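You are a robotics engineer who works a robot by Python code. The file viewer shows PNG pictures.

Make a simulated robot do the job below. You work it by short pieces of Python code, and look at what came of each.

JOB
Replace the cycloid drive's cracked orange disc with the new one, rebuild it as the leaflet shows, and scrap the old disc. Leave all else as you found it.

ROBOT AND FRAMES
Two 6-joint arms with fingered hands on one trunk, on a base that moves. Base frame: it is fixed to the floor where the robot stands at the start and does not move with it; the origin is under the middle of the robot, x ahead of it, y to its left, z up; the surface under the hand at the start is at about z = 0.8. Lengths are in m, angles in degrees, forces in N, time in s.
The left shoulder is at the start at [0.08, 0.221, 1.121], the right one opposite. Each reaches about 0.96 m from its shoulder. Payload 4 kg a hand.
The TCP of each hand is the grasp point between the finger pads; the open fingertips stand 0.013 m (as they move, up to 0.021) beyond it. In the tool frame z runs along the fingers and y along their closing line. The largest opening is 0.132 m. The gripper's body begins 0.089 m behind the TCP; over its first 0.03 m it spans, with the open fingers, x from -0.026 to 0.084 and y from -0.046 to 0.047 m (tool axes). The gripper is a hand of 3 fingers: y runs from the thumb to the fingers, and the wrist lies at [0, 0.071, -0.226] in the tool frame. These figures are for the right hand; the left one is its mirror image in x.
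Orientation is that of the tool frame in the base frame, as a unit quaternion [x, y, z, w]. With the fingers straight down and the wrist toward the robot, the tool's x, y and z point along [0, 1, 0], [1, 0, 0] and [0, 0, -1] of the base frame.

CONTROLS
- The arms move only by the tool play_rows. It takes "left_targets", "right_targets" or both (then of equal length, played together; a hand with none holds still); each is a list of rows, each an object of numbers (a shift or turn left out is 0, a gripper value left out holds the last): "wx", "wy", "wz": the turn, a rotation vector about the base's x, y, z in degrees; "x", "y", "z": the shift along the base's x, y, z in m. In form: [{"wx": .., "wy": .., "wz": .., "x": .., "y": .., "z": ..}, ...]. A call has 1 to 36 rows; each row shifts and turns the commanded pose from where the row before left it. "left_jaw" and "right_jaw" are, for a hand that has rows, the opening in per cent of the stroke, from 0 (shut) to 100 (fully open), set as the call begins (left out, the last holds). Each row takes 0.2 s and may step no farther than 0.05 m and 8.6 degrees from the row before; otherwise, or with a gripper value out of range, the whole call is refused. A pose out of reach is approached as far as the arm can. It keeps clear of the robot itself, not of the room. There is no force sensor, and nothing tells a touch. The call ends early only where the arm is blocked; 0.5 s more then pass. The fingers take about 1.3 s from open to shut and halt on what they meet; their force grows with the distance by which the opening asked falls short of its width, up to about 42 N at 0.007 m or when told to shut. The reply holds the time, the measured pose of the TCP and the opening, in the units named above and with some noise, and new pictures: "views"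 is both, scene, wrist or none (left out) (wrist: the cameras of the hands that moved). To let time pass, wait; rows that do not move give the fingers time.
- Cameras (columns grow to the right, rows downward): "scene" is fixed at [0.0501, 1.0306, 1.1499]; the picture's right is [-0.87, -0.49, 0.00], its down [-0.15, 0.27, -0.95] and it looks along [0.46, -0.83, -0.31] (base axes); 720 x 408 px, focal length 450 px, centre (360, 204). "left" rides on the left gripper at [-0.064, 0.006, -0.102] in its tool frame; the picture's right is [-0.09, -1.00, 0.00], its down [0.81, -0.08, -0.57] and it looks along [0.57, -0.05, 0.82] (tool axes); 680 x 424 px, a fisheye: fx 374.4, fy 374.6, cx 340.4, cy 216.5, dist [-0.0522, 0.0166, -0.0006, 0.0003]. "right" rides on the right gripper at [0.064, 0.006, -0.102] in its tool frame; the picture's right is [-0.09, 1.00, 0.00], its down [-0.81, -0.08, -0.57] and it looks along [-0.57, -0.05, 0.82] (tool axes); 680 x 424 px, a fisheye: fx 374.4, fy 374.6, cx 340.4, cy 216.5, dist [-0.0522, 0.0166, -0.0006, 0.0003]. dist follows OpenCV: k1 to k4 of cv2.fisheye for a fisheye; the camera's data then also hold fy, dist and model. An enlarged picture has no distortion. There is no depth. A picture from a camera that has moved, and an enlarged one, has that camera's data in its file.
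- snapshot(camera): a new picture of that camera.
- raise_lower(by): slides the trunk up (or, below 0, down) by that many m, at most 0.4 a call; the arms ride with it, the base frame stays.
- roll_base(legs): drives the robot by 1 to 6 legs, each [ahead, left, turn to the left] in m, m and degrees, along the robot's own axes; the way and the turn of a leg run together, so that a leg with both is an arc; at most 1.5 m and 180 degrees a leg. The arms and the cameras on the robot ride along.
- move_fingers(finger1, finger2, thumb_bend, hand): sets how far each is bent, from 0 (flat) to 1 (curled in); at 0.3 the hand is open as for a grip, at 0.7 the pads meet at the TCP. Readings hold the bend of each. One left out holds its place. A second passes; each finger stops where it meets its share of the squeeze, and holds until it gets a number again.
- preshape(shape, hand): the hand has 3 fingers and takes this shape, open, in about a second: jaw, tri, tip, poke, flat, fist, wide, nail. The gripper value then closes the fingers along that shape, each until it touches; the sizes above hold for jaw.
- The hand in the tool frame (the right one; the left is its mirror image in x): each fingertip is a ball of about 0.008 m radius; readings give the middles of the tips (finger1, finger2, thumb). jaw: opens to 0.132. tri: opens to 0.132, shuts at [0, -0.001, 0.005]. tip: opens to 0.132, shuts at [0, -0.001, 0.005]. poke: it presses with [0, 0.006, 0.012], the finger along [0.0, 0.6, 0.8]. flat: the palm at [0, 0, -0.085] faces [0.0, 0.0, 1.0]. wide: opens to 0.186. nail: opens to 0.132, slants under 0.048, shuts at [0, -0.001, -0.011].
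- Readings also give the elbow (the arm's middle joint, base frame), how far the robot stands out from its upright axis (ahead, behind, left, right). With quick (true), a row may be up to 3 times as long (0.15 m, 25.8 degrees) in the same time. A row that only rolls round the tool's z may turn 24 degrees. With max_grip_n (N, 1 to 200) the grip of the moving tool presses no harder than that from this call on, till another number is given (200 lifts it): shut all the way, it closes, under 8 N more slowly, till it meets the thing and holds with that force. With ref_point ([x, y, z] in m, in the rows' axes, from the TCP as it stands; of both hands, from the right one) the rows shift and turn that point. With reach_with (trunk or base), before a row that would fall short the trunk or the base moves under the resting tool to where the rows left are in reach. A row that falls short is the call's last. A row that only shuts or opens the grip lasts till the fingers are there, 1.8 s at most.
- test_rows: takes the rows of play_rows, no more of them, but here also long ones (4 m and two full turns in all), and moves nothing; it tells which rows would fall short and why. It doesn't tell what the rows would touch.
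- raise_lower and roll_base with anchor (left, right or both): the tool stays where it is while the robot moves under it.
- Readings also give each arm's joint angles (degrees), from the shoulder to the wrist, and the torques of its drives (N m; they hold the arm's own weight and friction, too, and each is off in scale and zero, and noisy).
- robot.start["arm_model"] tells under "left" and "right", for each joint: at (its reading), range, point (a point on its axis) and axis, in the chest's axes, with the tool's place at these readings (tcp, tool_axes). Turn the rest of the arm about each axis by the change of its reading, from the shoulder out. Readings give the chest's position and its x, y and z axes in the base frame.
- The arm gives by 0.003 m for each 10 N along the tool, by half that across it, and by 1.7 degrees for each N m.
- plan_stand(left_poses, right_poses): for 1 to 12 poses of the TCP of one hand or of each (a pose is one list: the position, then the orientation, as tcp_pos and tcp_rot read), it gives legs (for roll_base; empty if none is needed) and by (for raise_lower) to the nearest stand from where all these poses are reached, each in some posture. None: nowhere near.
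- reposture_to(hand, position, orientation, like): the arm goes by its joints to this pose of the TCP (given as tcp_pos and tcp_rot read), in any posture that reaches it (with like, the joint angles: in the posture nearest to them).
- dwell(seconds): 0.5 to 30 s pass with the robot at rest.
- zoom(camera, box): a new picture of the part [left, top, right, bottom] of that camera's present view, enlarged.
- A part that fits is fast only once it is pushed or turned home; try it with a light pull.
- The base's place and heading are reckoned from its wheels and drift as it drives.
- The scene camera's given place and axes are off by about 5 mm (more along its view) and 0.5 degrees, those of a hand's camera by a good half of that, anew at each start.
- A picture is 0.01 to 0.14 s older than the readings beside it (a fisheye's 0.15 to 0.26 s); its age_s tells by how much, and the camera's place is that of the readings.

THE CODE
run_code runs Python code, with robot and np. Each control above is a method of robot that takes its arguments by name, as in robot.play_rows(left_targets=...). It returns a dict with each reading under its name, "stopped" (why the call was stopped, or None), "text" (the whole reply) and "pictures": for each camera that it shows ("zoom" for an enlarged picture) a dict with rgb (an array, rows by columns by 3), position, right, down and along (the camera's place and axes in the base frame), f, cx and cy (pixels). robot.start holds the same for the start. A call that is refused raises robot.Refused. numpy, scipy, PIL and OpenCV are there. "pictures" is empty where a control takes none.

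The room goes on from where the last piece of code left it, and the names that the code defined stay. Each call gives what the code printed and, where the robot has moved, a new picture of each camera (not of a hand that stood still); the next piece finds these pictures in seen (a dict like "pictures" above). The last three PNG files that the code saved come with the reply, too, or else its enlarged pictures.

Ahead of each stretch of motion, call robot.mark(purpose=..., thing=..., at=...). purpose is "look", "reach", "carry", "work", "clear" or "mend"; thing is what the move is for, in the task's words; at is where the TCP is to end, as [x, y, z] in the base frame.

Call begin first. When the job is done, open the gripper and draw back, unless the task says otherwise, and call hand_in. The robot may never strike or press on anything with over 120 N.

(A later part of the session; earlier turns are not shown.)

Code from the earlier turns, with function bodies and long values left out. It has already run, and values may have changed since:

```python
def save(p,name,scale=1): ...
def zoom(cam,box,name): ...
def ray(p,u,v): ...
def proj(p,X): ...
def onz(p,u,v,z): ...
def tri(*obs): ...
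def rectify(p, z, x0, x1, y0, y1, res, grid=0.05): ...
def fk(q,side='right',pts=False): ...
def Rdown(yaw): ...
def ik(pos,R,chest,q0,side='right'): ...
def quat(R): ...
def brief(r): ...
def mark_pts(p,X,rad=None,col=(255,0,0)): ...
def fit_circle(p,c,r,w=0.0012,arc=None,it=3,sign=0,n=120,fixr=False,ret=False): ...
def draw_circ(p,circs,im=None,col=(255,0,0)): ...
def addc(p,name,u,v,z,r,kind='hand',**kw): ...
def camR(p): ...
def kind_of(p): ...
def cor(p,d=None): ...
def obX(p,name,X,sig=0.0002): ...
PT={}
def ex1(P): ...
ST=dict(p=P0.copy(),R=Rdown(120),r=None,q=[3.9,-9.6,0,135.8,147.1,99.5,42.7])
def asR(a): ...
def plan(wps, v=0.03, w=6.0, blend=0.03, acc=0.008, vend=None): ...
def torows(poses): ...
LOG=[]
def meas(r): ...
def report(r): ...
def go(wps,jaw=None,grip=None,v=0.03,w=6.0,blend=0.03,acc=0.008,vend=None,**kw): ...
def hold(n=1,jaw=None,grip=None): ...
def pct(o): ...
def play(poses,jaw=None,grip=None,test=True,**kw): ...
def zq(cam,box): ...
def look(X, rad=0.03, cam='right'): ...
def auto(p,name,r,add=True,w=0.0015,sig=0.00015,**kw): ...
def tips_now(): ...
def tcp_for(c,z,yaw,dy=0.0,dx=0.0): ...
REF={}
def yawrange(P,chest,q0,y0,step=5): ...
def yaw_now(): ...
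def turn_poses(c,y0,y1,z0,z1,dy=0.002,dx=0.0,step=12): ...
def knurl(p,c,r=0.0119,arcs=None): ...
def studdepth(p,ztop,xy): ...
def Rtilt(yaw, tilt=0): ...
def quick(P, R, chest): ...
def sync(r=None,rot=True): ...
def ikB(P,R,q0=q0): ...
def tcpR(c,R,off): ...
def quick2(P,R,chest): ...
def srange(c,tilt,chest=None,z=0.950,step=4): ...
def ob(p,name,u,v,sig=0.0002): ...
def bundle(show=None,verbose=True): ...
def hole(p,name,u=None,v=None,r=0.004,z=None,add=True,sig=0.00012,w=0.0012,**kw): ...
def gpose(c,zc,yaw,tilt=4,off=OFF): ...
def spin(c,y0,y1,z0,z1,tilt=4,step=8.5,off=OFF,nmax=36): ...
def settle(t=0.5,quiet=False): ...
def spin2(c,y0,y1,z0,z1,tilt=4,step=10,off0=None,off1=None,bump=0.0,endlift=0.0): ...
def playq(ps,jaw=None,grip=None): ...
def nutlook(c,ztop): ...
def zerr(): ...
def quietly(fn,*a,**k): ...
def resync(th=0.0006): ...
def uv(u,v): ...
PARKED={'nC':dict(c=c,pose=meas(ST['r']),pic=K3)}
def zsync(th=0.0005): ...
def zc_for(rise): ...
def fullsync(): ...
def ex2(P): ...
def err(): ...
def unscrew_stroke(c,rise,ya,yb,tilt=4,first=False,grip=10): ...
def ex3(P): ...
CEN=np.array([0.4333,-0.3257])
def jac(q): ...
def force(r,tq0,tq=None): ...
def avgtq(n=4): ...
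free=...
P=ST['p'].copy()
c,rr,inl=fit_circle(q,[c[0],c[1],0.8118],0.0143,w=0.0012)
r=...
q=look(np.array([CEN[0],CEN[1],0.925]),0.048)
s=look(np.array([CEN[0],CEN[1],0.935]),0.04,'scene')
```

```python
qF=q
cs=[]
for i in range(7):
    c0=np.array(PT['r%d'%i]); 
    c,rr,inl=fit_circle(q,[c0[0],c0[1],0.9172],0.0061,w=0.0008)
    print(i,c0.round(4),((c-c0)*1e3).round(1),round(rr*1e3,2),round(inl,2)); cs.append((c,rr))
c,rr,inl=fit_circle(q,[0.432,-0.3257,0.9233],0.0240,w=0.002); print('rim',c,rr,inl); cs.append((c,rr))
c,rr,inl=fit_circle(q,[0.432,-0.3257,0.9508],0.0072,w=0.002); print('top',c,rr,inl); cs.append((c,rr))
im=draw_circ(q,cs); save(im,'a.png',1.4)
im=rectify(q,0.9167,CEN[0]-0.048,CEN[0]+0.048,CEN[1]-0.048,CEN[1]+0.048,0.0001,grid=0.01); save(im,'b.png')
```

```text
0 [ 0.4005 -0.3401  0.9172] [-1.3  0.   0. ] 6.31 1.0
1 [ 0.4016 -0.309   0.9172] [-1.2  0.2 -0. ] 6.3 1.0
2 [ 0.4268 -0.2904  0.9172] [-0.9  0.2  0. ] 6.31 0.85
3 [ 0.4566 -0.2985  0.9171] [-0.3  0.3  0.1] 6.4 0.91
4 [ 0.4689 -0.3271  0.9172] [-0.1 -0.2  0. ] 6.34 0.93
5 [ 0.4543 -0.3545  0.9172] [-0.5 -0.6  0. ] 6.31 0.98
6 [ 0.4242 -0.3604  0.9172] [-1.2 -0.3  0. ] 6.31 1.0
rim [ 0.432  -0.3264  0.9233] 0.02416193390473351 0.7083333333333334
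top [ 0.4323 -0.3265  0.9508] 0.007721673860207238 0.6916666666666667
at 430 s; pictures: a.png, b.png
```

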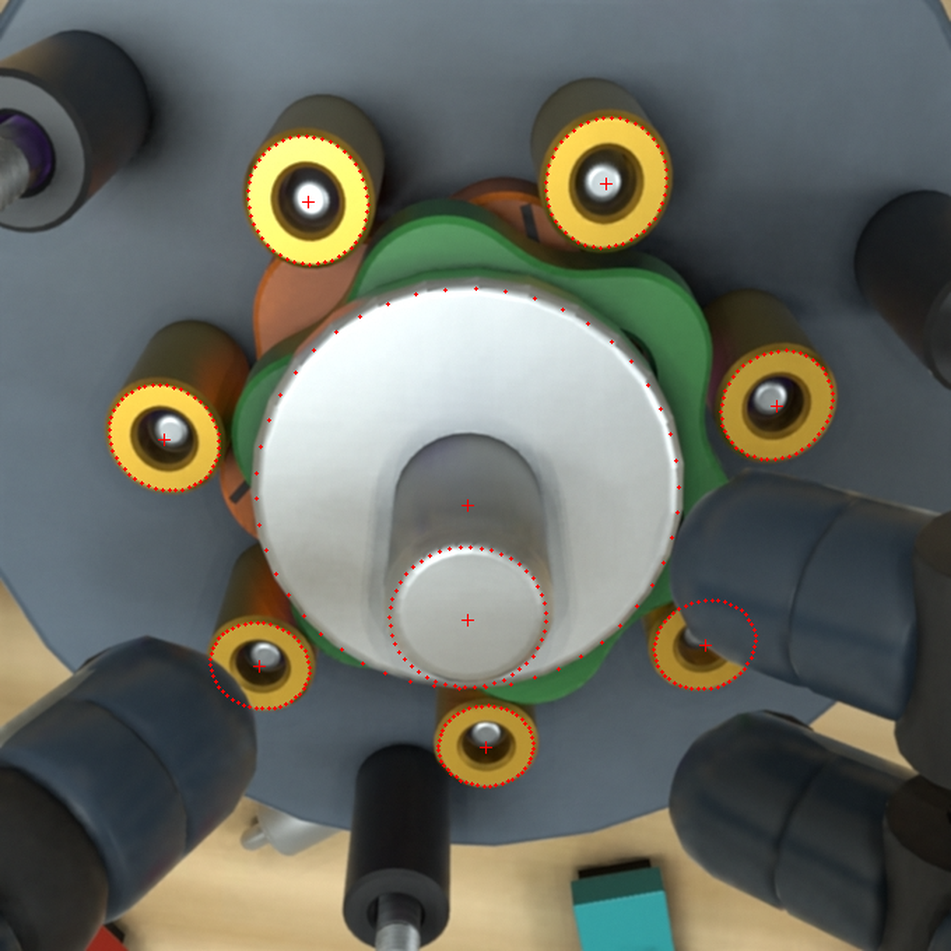

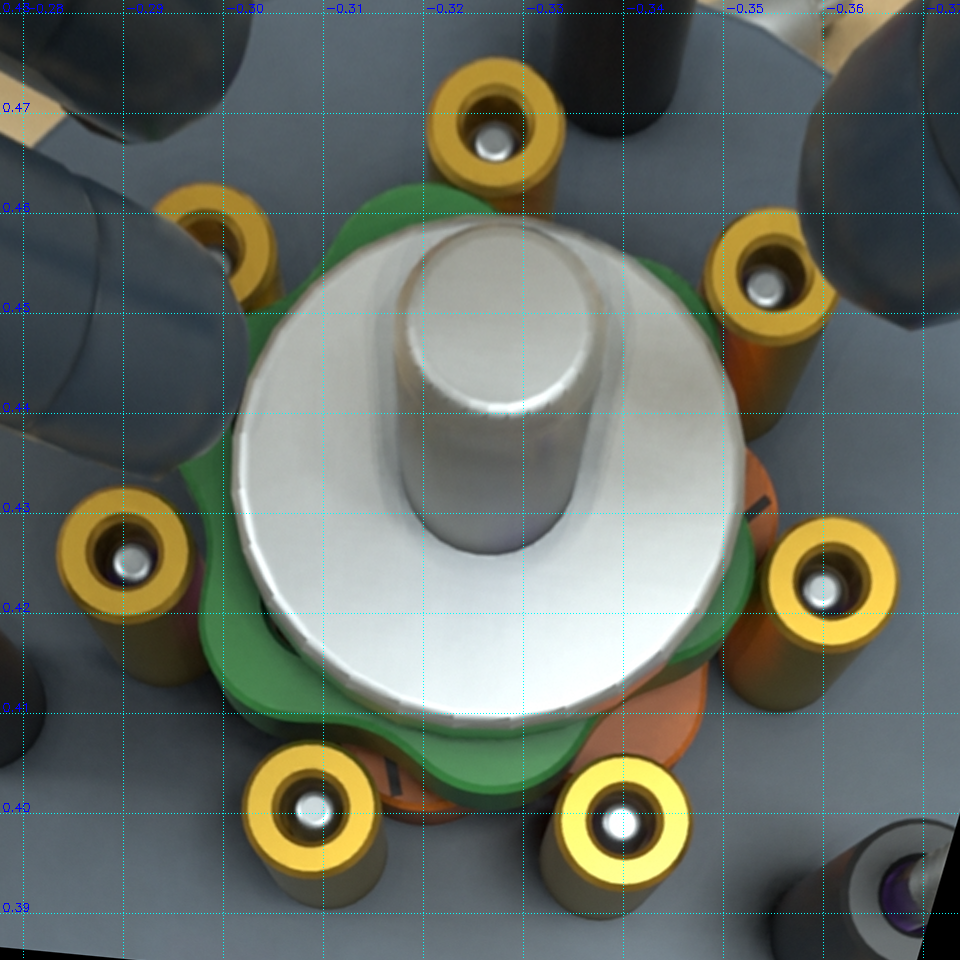

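```python
r=go([((0.4331,-0.3305,0.962),None),((0.4331,-0.3305,0.9392),None)],v=0.008,acc=0.004,vend=0.002,blend=0.008)
settle()
hold(1,jaw=pct(0.006),grip=6)
settle()
print(force(ST['r'],free))
q=look(np.array([CEN[0],CEN[1],0.925]),0.045); save(q,'b.png',1.4)
s=look(np.array([CEN[0],CEN[1],0.935]),0.04,'scene'); save(s,'c.png',1.5)
```

```text
t 431.6 stop None pos [ 0.4327 -0.3305  0.9379] err mm [-0.4  0.  -1.3] rot err [ 0.11 -0.11 -0.11] open 0.0368 bend [0.59, 0.59, 0.59] 
   q [46.7, 23.4, 0.0, 57.5, -32.5, -54.3, -123.7] tq [0.49, 14.84, 1.26, 7.92, -0.36, 0.52, 0.06] chz 1.5848 
   tips [[0.0114, 0.0269, 0.0057], [-0.0115, 0.0258, 0.0049], [-0.0008, -0.027, 0.0049]]
t 432.1 stop None pos [ 0.4329 -0.331   0.9382] err mm [-0.2 -0.5 -1. ] rot err [ 0.11 -0.11 -0.11] open 0.0368 bend [0.59, 0.59, 0.59] 
   q [46.7, 23.4, 0.0, 57.5, -32.5, -54.3, -123.7] tq [-0.3, 14.34, 1.56, 8.07, -0.31, 0.47, 0.07] chz 1.5848 
   tips [[0.0114, 0.0269, 0.0057], [-0.0115, 0.0258, 0.0049], [-0.0008, -0.027, 0.0049]]
t 433.7 stop None pos [ 0.4329 -0.3309  0.938 ] err mm [-0.2 -0.4 -1.2] rot err [ 0.11 -0.11 -0.11] open 0.0073 bend [0.68, 0.69, 0.68] 
   q [46.7, 23.4, 0.0, 57.5, -32.5, -54.3, -123.7] tq [0.23, 14.35, 1.43, 8.2, -0.39, 0.53, 0.09] chz 1.5848 
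   tips [[0.0128, 0.0111, 0.0043], [-0.0117, 0.0109, 0.0038], [0.0003, -0.0104, 0.0031]]
t 434.2 stop None pos [ 0.4329 -0.3309  0.938 ] err mm [-0.2 -0.4 -1.2] rot err [ 0.11 -0.11 -0.11] open 0.0067 bend [0.68, 0.69, 0.68] 
   q [46.7, 23.4, 0.0, 57.5, -32.5, -54.3, -123.7] tq [0.18, 14.09, 1.66, 7.87, -0.39, 0.47, -0.01] chz 1.5848 
   tips [[0.0128, 0.0111, 0.0043], [-0.0124, 0.0094, 0.0046], [0.0003, -0.0104, 0.0031]]
(array([ 0.9,  0.1, -0.3]), array([-0.22,  0.06, -0.09, -0.03,  0.01, -0.02]))
at 434 s; pictures: scene, right, b.png, c.png
```

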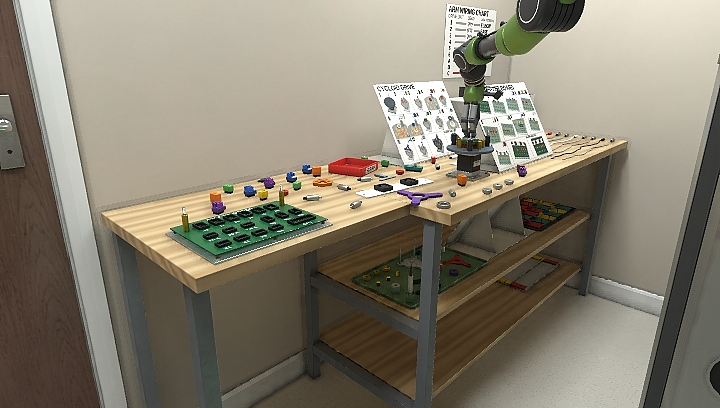

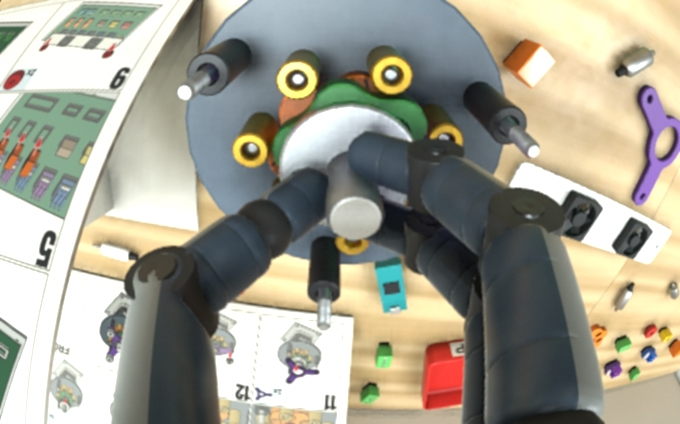

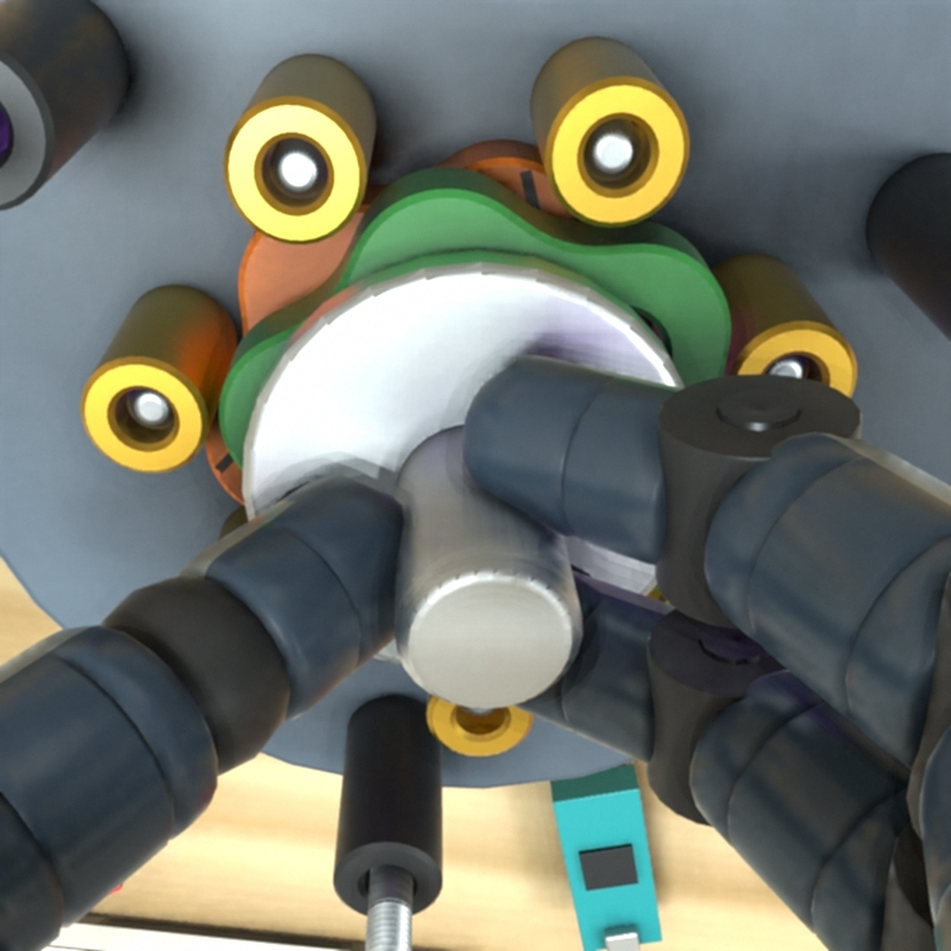

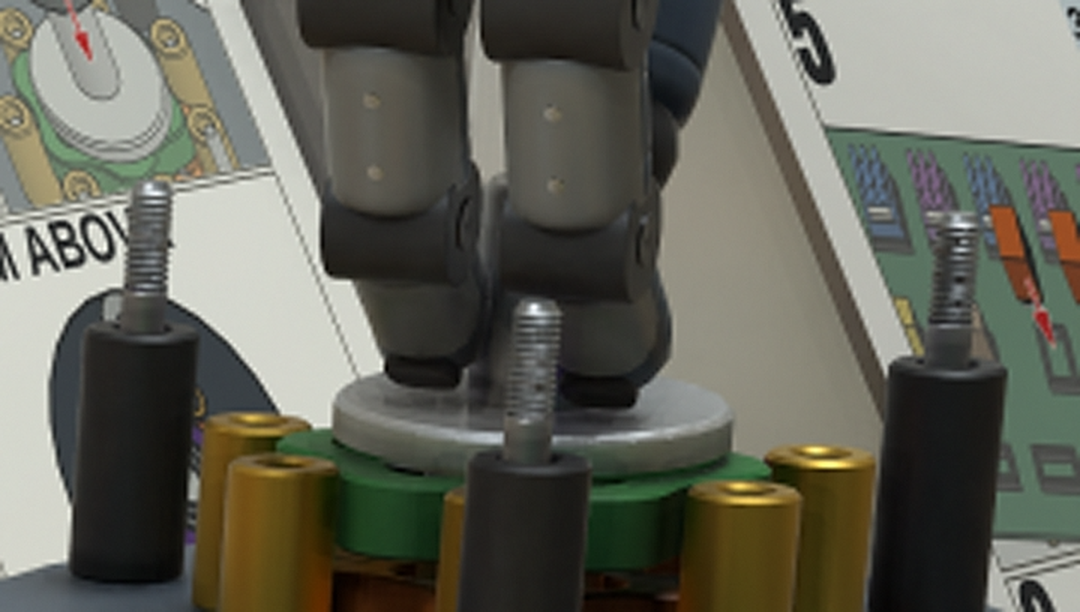

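```python
REF['flange_seated']=dict(pose=meas(ST['r']),pic=q,scene=s)
robot.mark(purpose='carry',thing='output flange',at=[0.535,0.10,0.845])
P=ST['p'].copy()
r=go([(P+[-0.0005,0,0.007],None)],v=0.002,acc=0.0015)
settle(); print(force(ST['r'],free))
q=look(np.array([CEN[0],CEN[1],0.925]),0.045); save(q,'b.png',1.4)
s=look(np.array([CEN[0],CEN[1],0.935]),0.04,'scene'); save(s,'c.png',1.5)
```

```text
t 435.8 stop None pos [ 0.4323 -0.3297  0.947 ] err mm [-0.3  0.8  0.8] rot err [-0.   -0.11 -0.11] open 0.0061 bend [0.69, 0.69, 0.68] 
   q [46.7, 22.8, 0.0, 59.6, -32.0, -55.5, -124.7] tq [-0.26, 13.04, 1.3, 7.31, -0.03, 0.26, 0.08] chz 1.5848 
   tips [[0.0124, 0.0102, 0.0052], [-0.0124, 0.0094, 0.0046], [0.0003, -0.0105, 0.0043]]
t 436.3 stop None pos [ 0.4324 -0.3299  0.9473] err mm [-0.2  0.6  1.1] rot err [-0.   -0.11 -0.11] open 0.0061 bend [0.69, 0.69, 0.68] 
   q [46.7, 22.8, 0.0, 59.6, -32.0, -55.5, -124.7] tq [-0.21, 12.59, 1.64, 6.88, -0.03, 0.16, 0.06] chz 1.5848 
   tips [[0.0124, 0.0102, 0.0052], [-0.0113, 0.0091, 0.0046], [0.0, -0.0113, 0.0028]]
(array([ 0.8, -1.6,  1.3]), array([ 0.03,  0.23, -0.1 , -0.02, -0.03,  0.04]))
at 437 s; pictures: scene, right, b.png, c.png
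```

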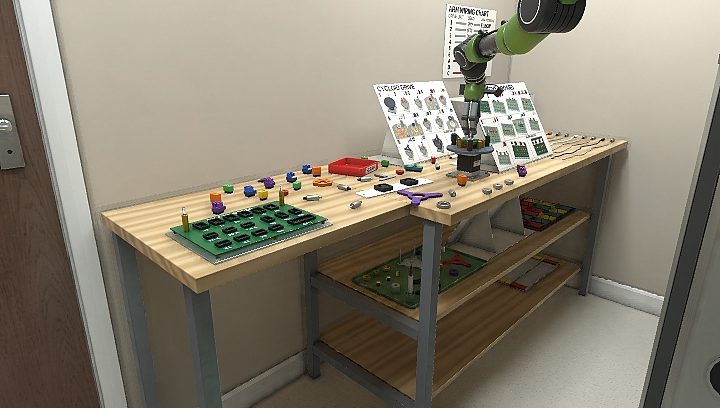

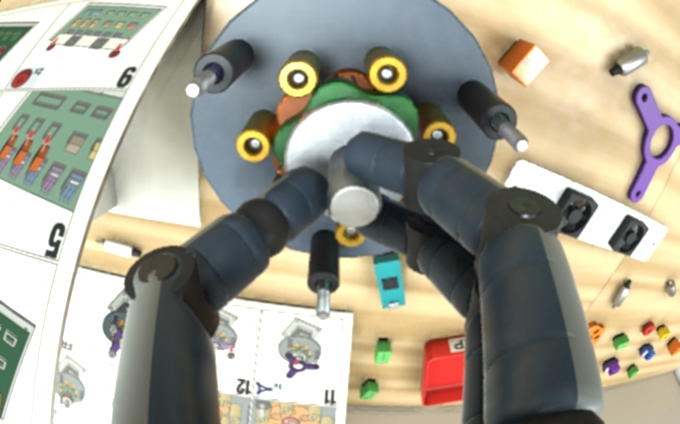

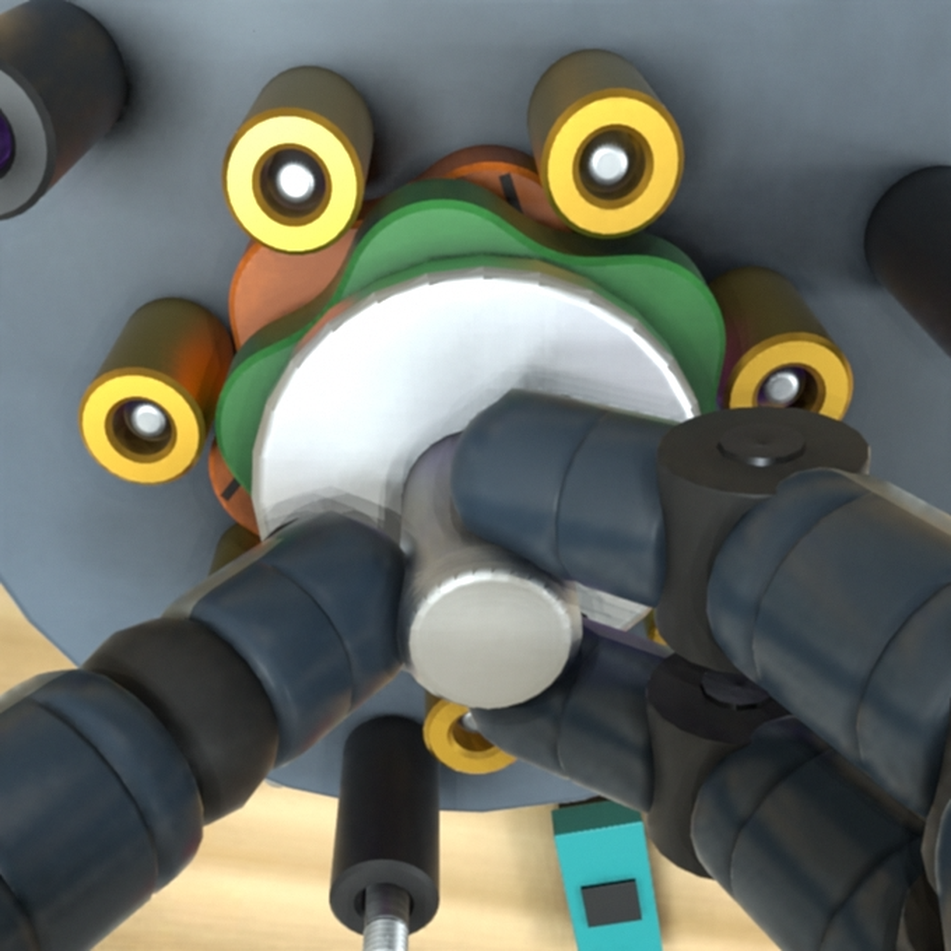

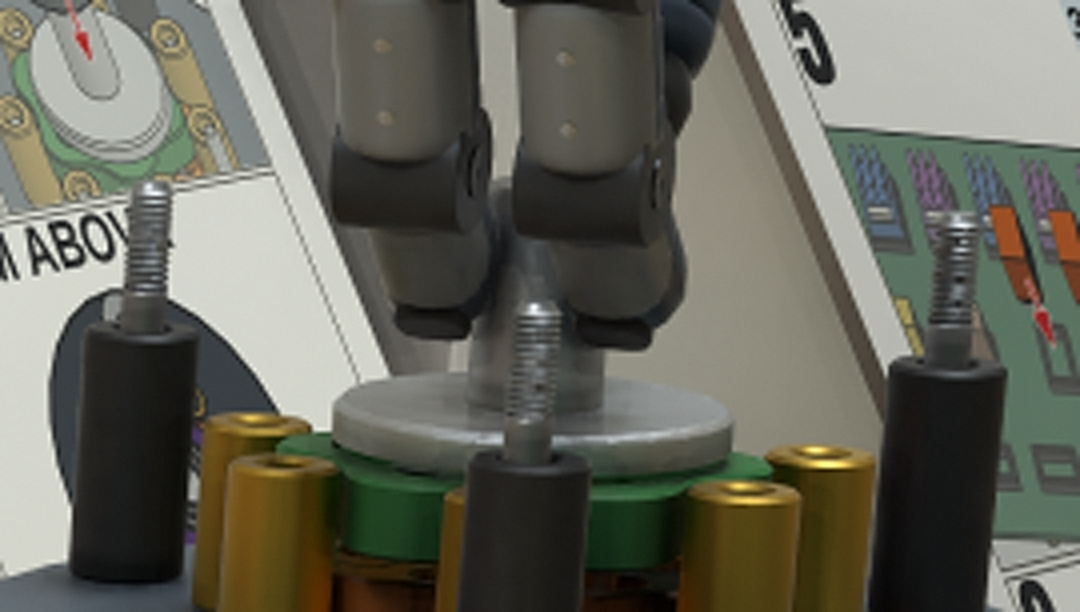

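```python
import time
ims=[]
for i in range(4):
    r=robot.snapshot(camera='right'); print(r.get('clock'), r['text'][:100].replace('\n',' | '))
    time.sleep(0.5)
for i in range(5):
    r=settle(quiet=True); print(r['clock'],r['right_opening'],r['right_bend'],r['right_fingertips'],force(r,free)[0],r['right_tcp_pos'])
q=look(np.array([CEN[0],CEN[1],0.945]),0.025); 
c,rr,inl=fit_circle(q,[0.4325,-0.325,0.9508],0.0075,w=0.002); print('top',c,rr,inl)
P,R=meas(ST['r']); print('in tool',R.T@(c-P)*1e3)
im=mark_pts(q,tips_now()+R@[0,0.002,0],0.008); im=draw_circ(q,[(c,rr),([c[0],c[1],0.944],0.0085)],im,(0,255,0)); save(im,'a.png',1.4)
```

```text
None taken
None taken
None taken
None taken
440.4 0.0048 [0.68, 0.68, 0.69] [[0.0123, 0.0113, 0.0064], [-0.0118, 0.0108, 0.0049], [-0.0003, -0.0119, 0.004]] [-0.2 -0.7  0.8] [0.4322, -0.3296, 0.9469]
440.9 0.0046 [0.68, 0.68, 0.69] [[0.0123, 0.0113, 0.0064], [-0.0118, 0.0108, 0.0049], [-0.0003, -0.0119, 0.004]] [-0.1 -1.   1.1] [0.4323, -0.3296, 0.9469]
441.4 0.0046 [0.68, 0.68, 0.69] [[0.0123, 0.0113, 0.0064], [-0.0118, 0.0108, 0.0049], [-0.0003, -0.0119, 0.004]] [ 0.3 -1.  -0.3] [0.4322, -0.3296, 0.9469]
442.0 0.0046 [0.68, 0.68, 0.69] [[0.0123, 0.0113, 0.0064], [-0.0118, 0.0108, 0.0049], [-0.0003, -0.0119, 0.004]] [ 0.1 -1.   0.3] [0.4322, -0.3296, 0.9468]
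442.5 0.0046 [0.68, 0.68, 0.69] [[0.0123, 0.0113, 0.0064], [-0.0118, 0.0108, 0.0049], [-0.0003, -0.0119, 0.004]] [-0.1 -0.8  0.1] [0.4322, -0.3296, 0.9469]
top [ 0.433  -0.3239  0.9508] 0.007347922610210773 0.8166666666666667
in tool [-0.7878  5.6854 -3.8871]
at 443 s; pictures: scene, a.png
```

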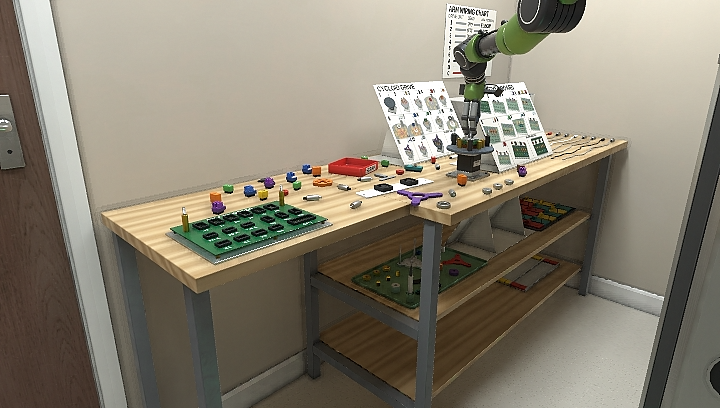

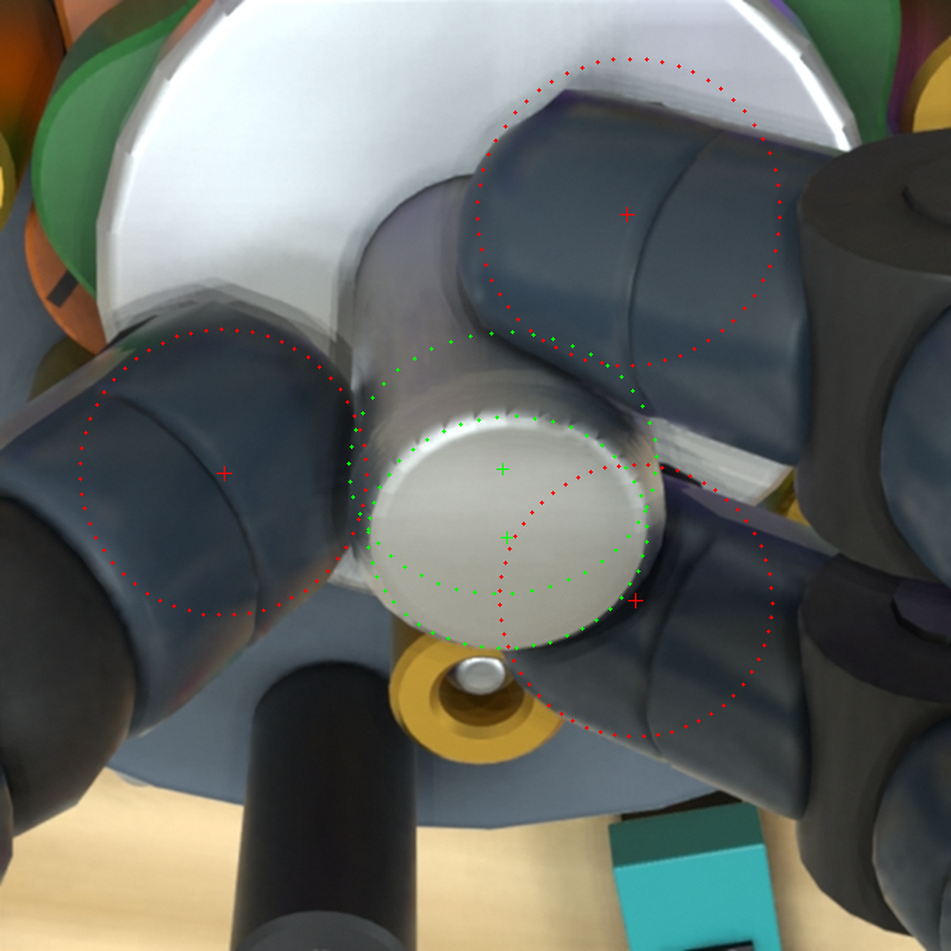

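```python
for p_,R_,r in LOG:
    if 352<r['clock']<409:
        t=np.array(r['right_fingertips'])*1e3
        P,R=meas(r)
        print('%.1f'%r['clock'],P.round(4),'ez %.1f'%((P-p_)[2]*1e3),'yaw %.0f'%np.degrees(np.arctan2(R[1,1],R[0,1])),'op %.1f'%(r['right_opening']*1e3),r['right_shape'],'y',t[:,1].round(1),'z',t[:,2].round(1),force(r,free)[0])
print('nuts')
n=0
for p_,R_,r in LOG:
    if r['clock']<340 and r['right_opening']<0.026:
        n+=1
        if n%4==0:
            t=np.array(r['right_fingertips'])*1e3
            print('%.1f'%r['clock'],'op %.1f'%(r['right_opening']*1e3),'y',t[:,1].round(1),'z',t[:,2].round(1))
```

```text
352.3 [ 0.4333 -0.3305  0.9494] ez 0.9 yaw 105 op 29.4 jaw y [ 22.9  23.1 -24.3] z [5.8 5.9 3.9] [0.  0.5 0.7]
352.8 [ 0.4331 -0.3305  0.9494] ez 0.9 yaw 105 op 29.4 jaw y [ 22.9  23.1 -24.3] z [5.8 5.9 3.9] [ 0.1 -0.  -0.1]
353.4 [ 0.4343 -0.3304  0.9472] ez -1.3 yaw 105 op 29.4 jaw y [ 22.9  23.1 -24.3] z [5.8 5.9 3.9] [-0.1  0.3  0.3]
354.8 [ 0.4347 -0.3301  0.9494] ez 0.9 yaw 105 op 0.0 jaw y [  8.3   6.5 -11. ] z [5.5 4.5 5.7] [-1.3 -2.7  2.8]
355.3 [ 0.4361 -0.3307  0.9499] ez 1.4 yaw 105 op 0.0 jaw y [-1.9 -3.1  0.2] z [ 1.6  2.5 -0.3] [ 0.9 -2.7  5.2]
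357.2 [ 0.4339 -0.3288  0.9594] ez -1.1 yaw 105 op 0.0 jaw y [ 1.   2.  -2.7] z [4.2 4.5 3.1] [0.  0.  0.6]
357.7 [ 0.4341 -0.329   0.9595] ez -1.0 yaw 105 op 0.0 jaw y [ 1.   0.6 -2.7] z [4.2 4.8 3.1] [ 0.3 -0.4  0.1]
359.0 [ 0.4344 -0.3283  0.9691] ez 0.6 yaw 105 op 53.0 jaw y [ 37.1  35.7 -35. ] z [4.9 5.7 4.3] [ 0.2 -0.6 -0.7]
359.7 [ 0.4342 -0.3282  0.9691] ez 0.6 yaw 105 op 50.2 jaw y [ 32.9  33.2 -35. ] z [4.5 4.5 4.3] [-0.2 -0.   0.1]
360.2 [ 0.4342 -0.3282  0.969 ] ez 0.5 yaw 105 op 50.2 jaw y [ 32.9  33.2 -35. ] z [4.5 4.5 4.3] [ 0.1 -0.1 -0.3]
361.8 [ 0.4328 -0.331   0.9483] ez -0.2 yaw 105 op 24.3 jaw y [ 18.7  19.3 -18.5] z [4.7 4.8 3.2] [-0.1 -0.1  0.4]
362.3 [ 0.4328 -0.3309  0.9482] ez -0.3 yaw 105 op 26.7 jaw y [ 20.6  20.6 -22.1] z [5.2 4.7 4.1] [ 0.1 -0.5 -0.4]
363.5 [ 0.4326 -0.3297  0.9484] ez -0.1 yaw 105 op 12.6 jaw y [ 12.1  12.4 -11.5] z [4.3 4.9 3. ] [-0.  -0.9  1.6]
364.1 [ 0.4331 -0.3303  0.9483] ez -0.2 yaw 105 op 12.0 jaw y [ 11.1  12.4 -11.5] z [4.3 4.9 3. ] [ 0.2 -0.8  1. ]
365.9 [ 0.4345 -0.3303  0.9591] ez -1.4 yaw 105 op 9.0 jaw y [ 11.8  12.  -11.5] z [4.9 4.3 4. ] [ 0.4 -0.6 -0.8]
366.4 [ 0.4344 -0.3303  0.9593] ez -1.2 yaw 105 op 9.1 jaw y [ 11.8  12.2 -12.5] z [4.9 5.7 2.8] [-0.2  0.3  0.5]
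367.2 [ 0.4345 -0.3303  0.9593] ez -1.2 yaw 105 op 27.8 jaw y [ 22.   21.9 -23.2] z [4.8 6.2 3.5] [-0.  -0.2 -0.4]
368.4 [ 0.4349 -0.3309  0.9465] ez -1.0 yaw 105 op 27.8 jaw y [ 22.   21.9 -23.2] z [4.8 6.2 3.5] [-0.2  0.2 -0.3]
368.9 [ 0.4349 -0.3309  0.9466] ez -0.9 yaw 105 op 27.8 jaw y [ 22.   21.9 -23.2] z [4.8 6.2 3.5] [ 0.1 -0.2 -0.2]
370.5 [ 0.435  -0.3302  0.948 ] ez 0.5 yaw 105 op 9.5 jaw y [ 11.    5.7 -10.1] z [3.9 2.7 2.3] [-1.7 -2.2  2.9]
371.0 [ 0.4347 -0.3302  0.9473] ez -0.2 yaw 105 op 7.8 jaw y [ 11.2   7.6 -10. ] z [5.4 3.7 3.2] [-0.6 -2.3  1. ]
372.5 [ 0.4337 -0.3312  0.9508] ez -1.2 yaw 105 op 6.2 jaw y [ 11.2   5.6 -10. ] z [5.4 4.6 3.2] [ 0.4 -1.8  1.3]
373.0 [ 0.4338 -0.331   0.9505] ez -1.5 yaw 105 op 6.3 jaw y [ 11.2   7.8 -10. ] z [5.4 4.1 3.2] [ 1.2 -1.2  0.7]
382.0 [ 0.4328 -0.3309  0.9569] ez 0.9 yaw 105 op 3.8 jaw y [ 10.8  11.3 -12.4] z [6.2 6.4 5.2] [ 0.5 -0.1  2.2]
382.5 [ 0.4328 -0.331   0.9567] ez 0.7 yaw 105 op 3.8 jaw y [ 10.8  11.3 -12.4] z [6.2 6.4 5.2] [ 0.2 -0.   2.4]
383.5 [ 0.4332 -0.3315  0.9545] ez -1.5 yaw 105 op 44.1 jaw y [ 30.6  30.3 -32. ] z [6.3 6.2 4.7] [-0.   0.3  0.1]
384.9 [ 0.434  -0.3288  0.9356] ez -0.4 yaw 105 op 44.0 jaw y [ 30.6  30.3 -32. ] z [6.3 6.2 4.7] [-0.2  0.6  1.3]
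385.4 [ 0.4338 -0.3287  0.9354] ez -0.6 yaw 105 op 44.0 jaw y [ 30.6  30.3 -32. ] z [6.3 6.2 4.7] [ 0.2 -0.2 -0.4]
385.9 [ 0.434  -0.3291  0.9358] ez -1.2 yaw 105 op 44.0 jaw y [ 30.6  30.3 -32. ] z [6.3 6.2 4.7] [ 0.1 -0.   0.7]
387.1 [ 0.433  -0.3294  0.9369] ez -0.1 yaw 105 op 26.5 jaw y [ 23.3  23.9 -20.6] z [5.  5.8 4.6] [-0.  -0.4  5.1]
387.6 [ 0.4346 -0.3284  0.9419] ez 4.9 yaw 105 op 23.3 jaw y [ 19.4  18.6 -15.4] z [3.7 3.4 2.5] [-0.1 -0.8 13.1]
389.0 [ 0.4329 -0.3281  0.9451] ez 1.1 yaw 105 op 21.7 jaw y [ 17.9  18.6 -15.3] z [3.4 3.4 3.7] [ 0.2 -0.7  3.7]
389.5 [ 0.4332 -0.3283  0.9453] ez 1.3 yaw 105 op 18.9 jaw y [ 13.8  15.  -12. ] z [2.9 4.1 2.3] [ 1.  -2.   3.1]
390.8 [ 0.4335 -0.3287  0.943 ] ez -1.0 yaw 105 op 46.8 jaw y [ 30.9  32.4 -32.2] z [6.  4.7 3.6] [-0.1  0.1  0.3]
392.2 [ 0.4329 -0.3288  0.9777] ez -0.3 yaw 105 op 46.5 jaw y [ 31.1  31.3 -32.2] z [4.7 5.3 3.6] [ 0.4 -0.2 -0.1]
393.1 [ 0.4328 -0.3288  0.9776] ez -0.4 yaw 105 op 129.7 nail y [ 73.4  72.8 -73.7] z [4.7 4.8 3.5] [ 0.1 -0.1 -0. ]
395.3 [ 0.4328 -0.3288  0.9776] ez -0.4 yaw 105 op 43.3 nail y [ 29.3  30.2 -31. ] z [-10.7 -11.2 -12.4] [0.1 0.1 0.4]
395.8 [ 0.4328 -0.3288  0.9776] ez -0.4 yaw 105 op 44.5 nail y [ 29.3  30.2 -31. ] z [-10.7 -11.2 -12.4] [0.1 0.1 0. ]
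398.0 [ 0.433  -0.3288  0.934 ] ez -2.0 yaw 73 op 38.9 nail y [ 27.9  27.3 -27.8] z [-10.  -11.1 -11.9] [ 1.5 -0.2 -1.6]
398.5 [ 0.4328 -0.3287  0.9339] ez -2.1 yaw 73 op 38.9 nail y [ 27.9  27.3 -27.8] z [-10.  -11.1 -11.9] [ 1.2 -0.1 -0.5]
400.7 [ 0.4325 -0.3262  0.9221] ez -1.0 yaw 73 op 38.9 nail y [ 27.9  27.3 -27.8] z [-10.  -11.1 -11.9] [ 1.3  0.5 -0.7]
401.2 [ 0.4324 -0.3263  0.9222] ez -0.9 yaw 73 op 38.9 nail y [ 27.9  27.3 -27.8] z [-10.  -11.1 -11.9] [ 1.2 -0.5 -1.4]
401.9 [ 0.4325 -0.326   0.9197] ez -0.9 yaw 73 op 38.9 nail y [ 27.9  27.3 -27.8] z [-10.  -11.1 -11.9] [ 0.9  0.4 -0.5]
402.4 [ 0.4325 -0.3261  0.9197] ez -0.9 yaw 73 op 38.9 nail y [ 27.9  27.3 -27.8] z [-10.  -11.1 -11.9] [ 1.  -0.2 -0.3]
403.8 [ 0.4329 -0.3261  0.9213] ez 0.7 yaw 73 op 25.8 nail y [ 18.9  18.9 -21.1] z [-11.6 -11.  -13.6] [ 1.2 -0.4  1.7]
404.4 [ 0.433  -0.3259  0.9211] ez 0.5 yaw 73 op 25.1 nail y [ 18.9  18.9 -21.1] z [-11.6 -11.  -13.6] [ 1.5 -0.3  2.6]
405.6 [ 0.4325 -0.326   0.9248] ez -1.8 yaw 73 op 23.7 nail y [ 18.9  18.9 -21.1] z [-11.6 -11.  -13.6] [ 1.1  0.3 -1.3]
406.2 [ 0.4327 -0.3262  0.9248] ez -1.8 yaw 73 op 23.3 nail y [ 18.9  18.9 -21.1] z [-11.6 -11.  -13.6] [ 0.8  0.  -1.1]
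407.4 [ 0.434  -0.3264  0.9304] ez -1.2 yaw 73 op 23.3 nail y [ 18.9  18.9 -21.1] z [-11.6 -11.  -13.6] [ 1.4 -0.6 -2.8]
407.9 [ 0.434  -0.3265  0.9306] ez -1.0 yaw 73 op 23.3 nail y [ 18.9  18.9 -21.1] z [-11.6 -11.  -13.6] [ 0.9 -0.3 -2.1]
nuts
23.3 op 12.3 y [ 13.   12.6 -12.2] z [4.6 4.6 2.6]
54.7 op 17.2 y [ 17.1  16.5 -17.6] z [4.6 4.9 4.7]
85.9 op 18.3 y [ 20.7  16.  -16.3] z [5.3 4.7 4.2]
117.3 op 16.7 y [ 17.7  15.3 -17.2] z [5.9 5.6 3.5]
131.7 op 19.6 y [ 15.3  15.3 -20. ] z [4.9 4.4 3.7]
150.8 op 17.6 y [ 19.9  14.4 -15. ] z [5.2 5.2 3. ]
183.8 op 17.9 y [ 18.5  13.8 -16.8] z [6.2 5.3 4.2]
213.8 op 16.3 y [ 19.4  11.4 -18.4] z [5.2 5.8 4. ]
224.4 op 14.8 y [ 18.1   9.2 -17. ] z [5.4 5.4 4. ]
235.0 op 19.4 y [ 16.7  17.3 -17. ] z [6.1 5.1 3.7]
275.2 op 19.6 y [ 17.8  16.1 -16.1] z [4.4 5.2 2.5]
306.3 op 17.0 y [ 17.4  15.2 -15.7] z [4.4 5.2 3.8]
324.4 op 19.3 y [ 17.   15.7 -18.5] z [4.9 5.  3.2]
at 443 s; pictures: none, as the robot has not moved
```

```python
robot.mark(purpose='mend',thing='output flange',at=[0.438,-0.328,0.938])
hold(1,jaw=pct(0.032))
settle()
q=look(np.array([CEN[0],CEN[1],0.93]),0.045)
cs=[]
c1,rr,inl=fit_circle(q,[0.4325,-0.325,0.9233],0.0241,w=0.002,arc=[(120,240)],fixr=True); print('rim',c1,rr,inl); cs.append((c1,rr))
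c2,rr,inl=fit_circle(q,[0.4325,-0.3245,0.9508],0.0074,w=0.0015); print('top',c2,rr,inl); cs.append((c2,rr))
for i in [0,1,6]:
    c0=np.array(PT['r%d'%i]); c,rr,inl=fit_circle(q,[c0[0],c0[1],0.9172],0.0063,w=0.0008); print(i,((c-c0)*1e3).round(1),round(rr*1e3,2),round(inl,2))
save(draw_circ(q,cs),'a.png',1.4)
```

```text
t 443.6 stop None pos [ 0.4324 -0.3295  0.9467] err mm [-0.2  1.   0.5] rot err [ 0.11 -0.11 -0.11] open 0.0332 bend [0.6, 0.6, 0.6] 
   q [46.7, 22.9, 0.0, 59.5, -31.9, -55.5, -124.7] tq [0.33, 14.77, 1.85, 7.75, -0.28, 0.46, 0.04] chz 1.5848 
   tips [[0.0121, 0.0236, 0.0055], [-0.0122, 0.0245, 0.0058], [0.0004, -0.0251, 0.0037]]
t 444.1 stop None pos [ 0.4326 -0.3299  0.9469] err mm [0.  0.6 0.7] rot err [ 0.11 -0.11 -0.11] open 0.0332 bend [0.6, 0.6, 0.6] 
   q [46.7, 22.9, 0.0, 59.5, -31.9, -55.5, -124.7] tq [-0.13, 14.25, 1.38, 7.62, -0.39, 0.53, 0.04] chz 1.5848 
   tips [[0.0121, 0.0236, 0.0055], [-0.0122, 0.0245, 0.0058], [0.0004, -0.0251, 0.0037]]
rim [ 0.4331 -0.3246  0.9233] 0.0241 1.0
top [ 0.4333 -0.3247  0.9508] 0.007385694198103844 0.8
0 [-0.3 -0.2  0. ] 6.35 1.0
1 [-0.2  0.  -0. ] 6.31 1.0
6 [-0.  -0.5  0. ] 6.31 1.0
at 444 s; pictures: scene, right, a.png
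```

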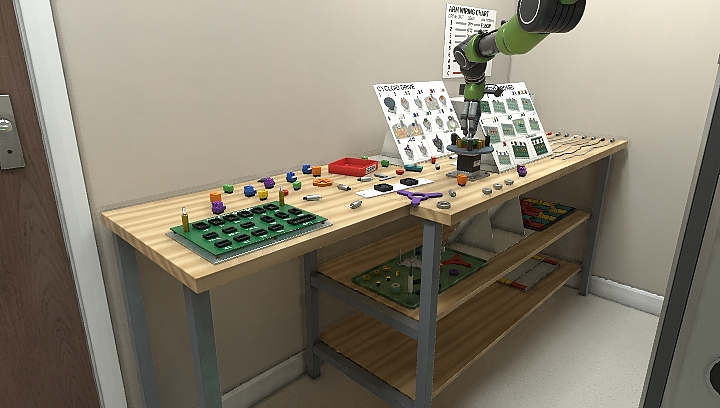

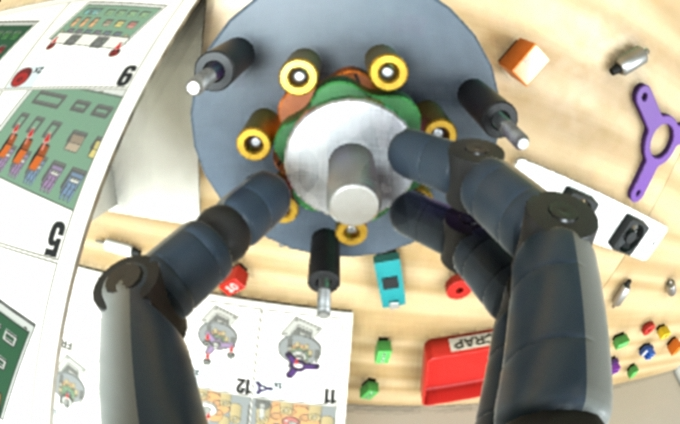

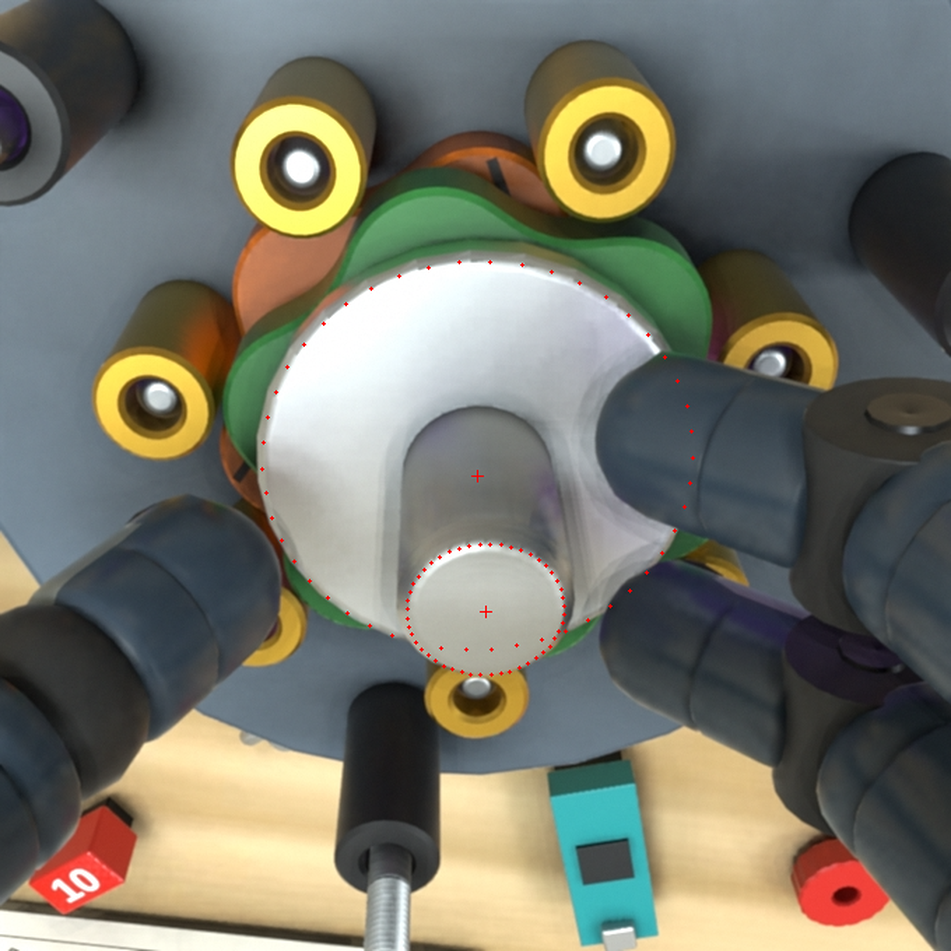

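```python
r=go([((0.4387,-0.3275,0.9392),None)],v=0.004,acc=0.003,vend=0.002,grip=8)
settle()
P,R=meas(ST['r']); print('shaft in tool',R.T@(np.array([0.4332,-0.3246,0.934])-P)*1e3)
```

```text
t 445.2 stop None pos [ 0.4379 -0.3274  0.9389] err mm [-0.8  0.1 -0.3] rot err [ 0.11 -0.11 -0.11] open 0.0332 bend [0.6, 0.6, 0.6] 
   q [46.0, 23.8, 0.0, 57.0, -32.8, -54.6, -123.0] tq [-0.3, 14.94, 1.36, 7.33, -0.37, 0.59, 0.14] chz 1.5848 
   tips [[0.0121, 0.0236, 0.0055], [-0.0122, 0.0245, 0.0058], [0.0004, -0.0251, 0.0037]]
t 445.7 stop None pos [ 0.438  -0.3276  0.939 ] err mm [-0.7 -0.1 -0.2] rot err [ 0.11 -0.11 -0.11] open 0.0332 bend [0.6, 0.6, 0.6] 
   q [46.0, 23.8, 0.0, 57.1, -32.8, -54.5, -123.0] tq [0.16, 14.39, 1.29, 7.63, -0.36, 0.51, 0.07] chz 1.5848 
   tips [[0.0121, 0.0236, 0.0055], [-0.0122, 0.0245, 0.0058], [0.0004, -0.0251, 0.0037]]
shaft in tool [4.816  2.9804 4.9964]
at 446 s; pictures: scene, right
```

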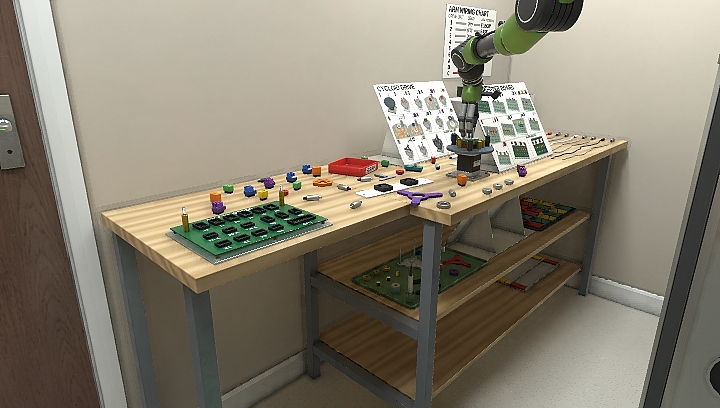

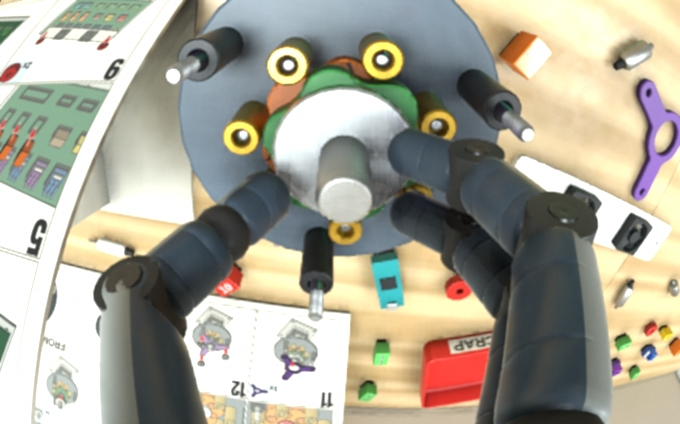

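```python
def intool(X,r=None):
    P,R=meas(r or ST['r']); return (R.T@(np.array(X)-P)*1e3).round(1)
def fing(**kw):
    r=robot.move_fingers(hand='right',**kw); report(r); return r
q=look(np.array([CEN[0],CEN[1],0.935]),0.04)
c2,rr,inl=fit_circle(q,[0.4333,-0.3247,0.9508],0.0074,w=0.0015); print('top',c2,rr,inl,intool(c2))
r=fing(finger1=0.70,thumb_bend=0.70); print(r['text'][:300])
settle(); print(force(ST['r'],free))
q=look(np.array([CEN[0],CEN[1],0.935]),0.04)
c2,rr,inl=fit_circle(q,[0.4333,-0.3247,0.9508],0.0074,w=0.0015); print('top',c2,rr,inl,intool(c2))
P,R=meas(ST['r'])
save(mark_pts(q,tips_now()+R@[0,0.002,0],0.008),'a.png',1.4)
s=look(np.array([CEN[0],CEN[1],0.935]),0.04,'scene'); save(s,'c.png',1.5)
```

```text
top [ 0.4331 -0.3246  0.9508] 0.007440978003581846 0.775 [  4.9   3.1 -11.8]
t 447.0 stop None pos [ 0.4379 -0.3276  0.9389] err mm [-0.8 -0.1 -0.3] rot err [ 0.11 -0.11 -0.11] open 0.0149 bend [0.65, 0.6, 0.69] 
   q [46.0, 23.8, 0.0, 57.1, -32.8, -54.5, -123.0] tq [-0.04, 14.37, 1.88, 7.93, -0.29, 0.43, 0.03] chz 1.5848 
   tips [[0.0117, 0.0146, 0.0069], [-0.0122, 0.0245, 0.0058], [-0.0003, -0.0124, 0.004]]
clock: 447.0
left_tcp_pos: [0.5359, 1.0226, 1.1827]
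left_tcp_rot: [0.688, 0.683, 0.248, -0.003]
left_opening: 0.132
left_shape: jaw
left_bend: [0.3, 0.3, 0.3]
left_fingertips: [[-0.0122, 0.0736, 0.0047], [0.0121, 0.0739, 0.0048], [-0.0004, -0.0745, 0.0034]]
left_joint angles: [41.0, 36.6, 0.0, 76.4,
t 447.5 stop None pos [ 0.4402 -0.3266  0.9413] err mm [1.5 0.9 2.1] rot err [ 0.11 -0.23 -0.11] open 0.0118 bend [0.65, 0.6, 0.7] 
   q [46.0, 23.8, 0.0, 57.3, -32.7, -54.7, -123.1] tq [1.3, 11.97, 1.3, 6.44, -0.59, 0.16, -0.06] chz 1.5854 
   tips [[0.0117, 0.0146, 0.0069], [-0.0122, 0.0245, 0.0058], [0.0002, -0.0085, 0.0038]]
(array([2.3, 1.1, 3.3]), array([-0.06,  0.12, -0.08, -0.04, -0.03,  0.06]))
top [ 0.4335 -0.3244  0.9508] 0.007407105611177867 0.5416666666666666 [ 6.7  2.2 -9.5]
at 448 s; pictures: scene, right, a.png, c.png
```

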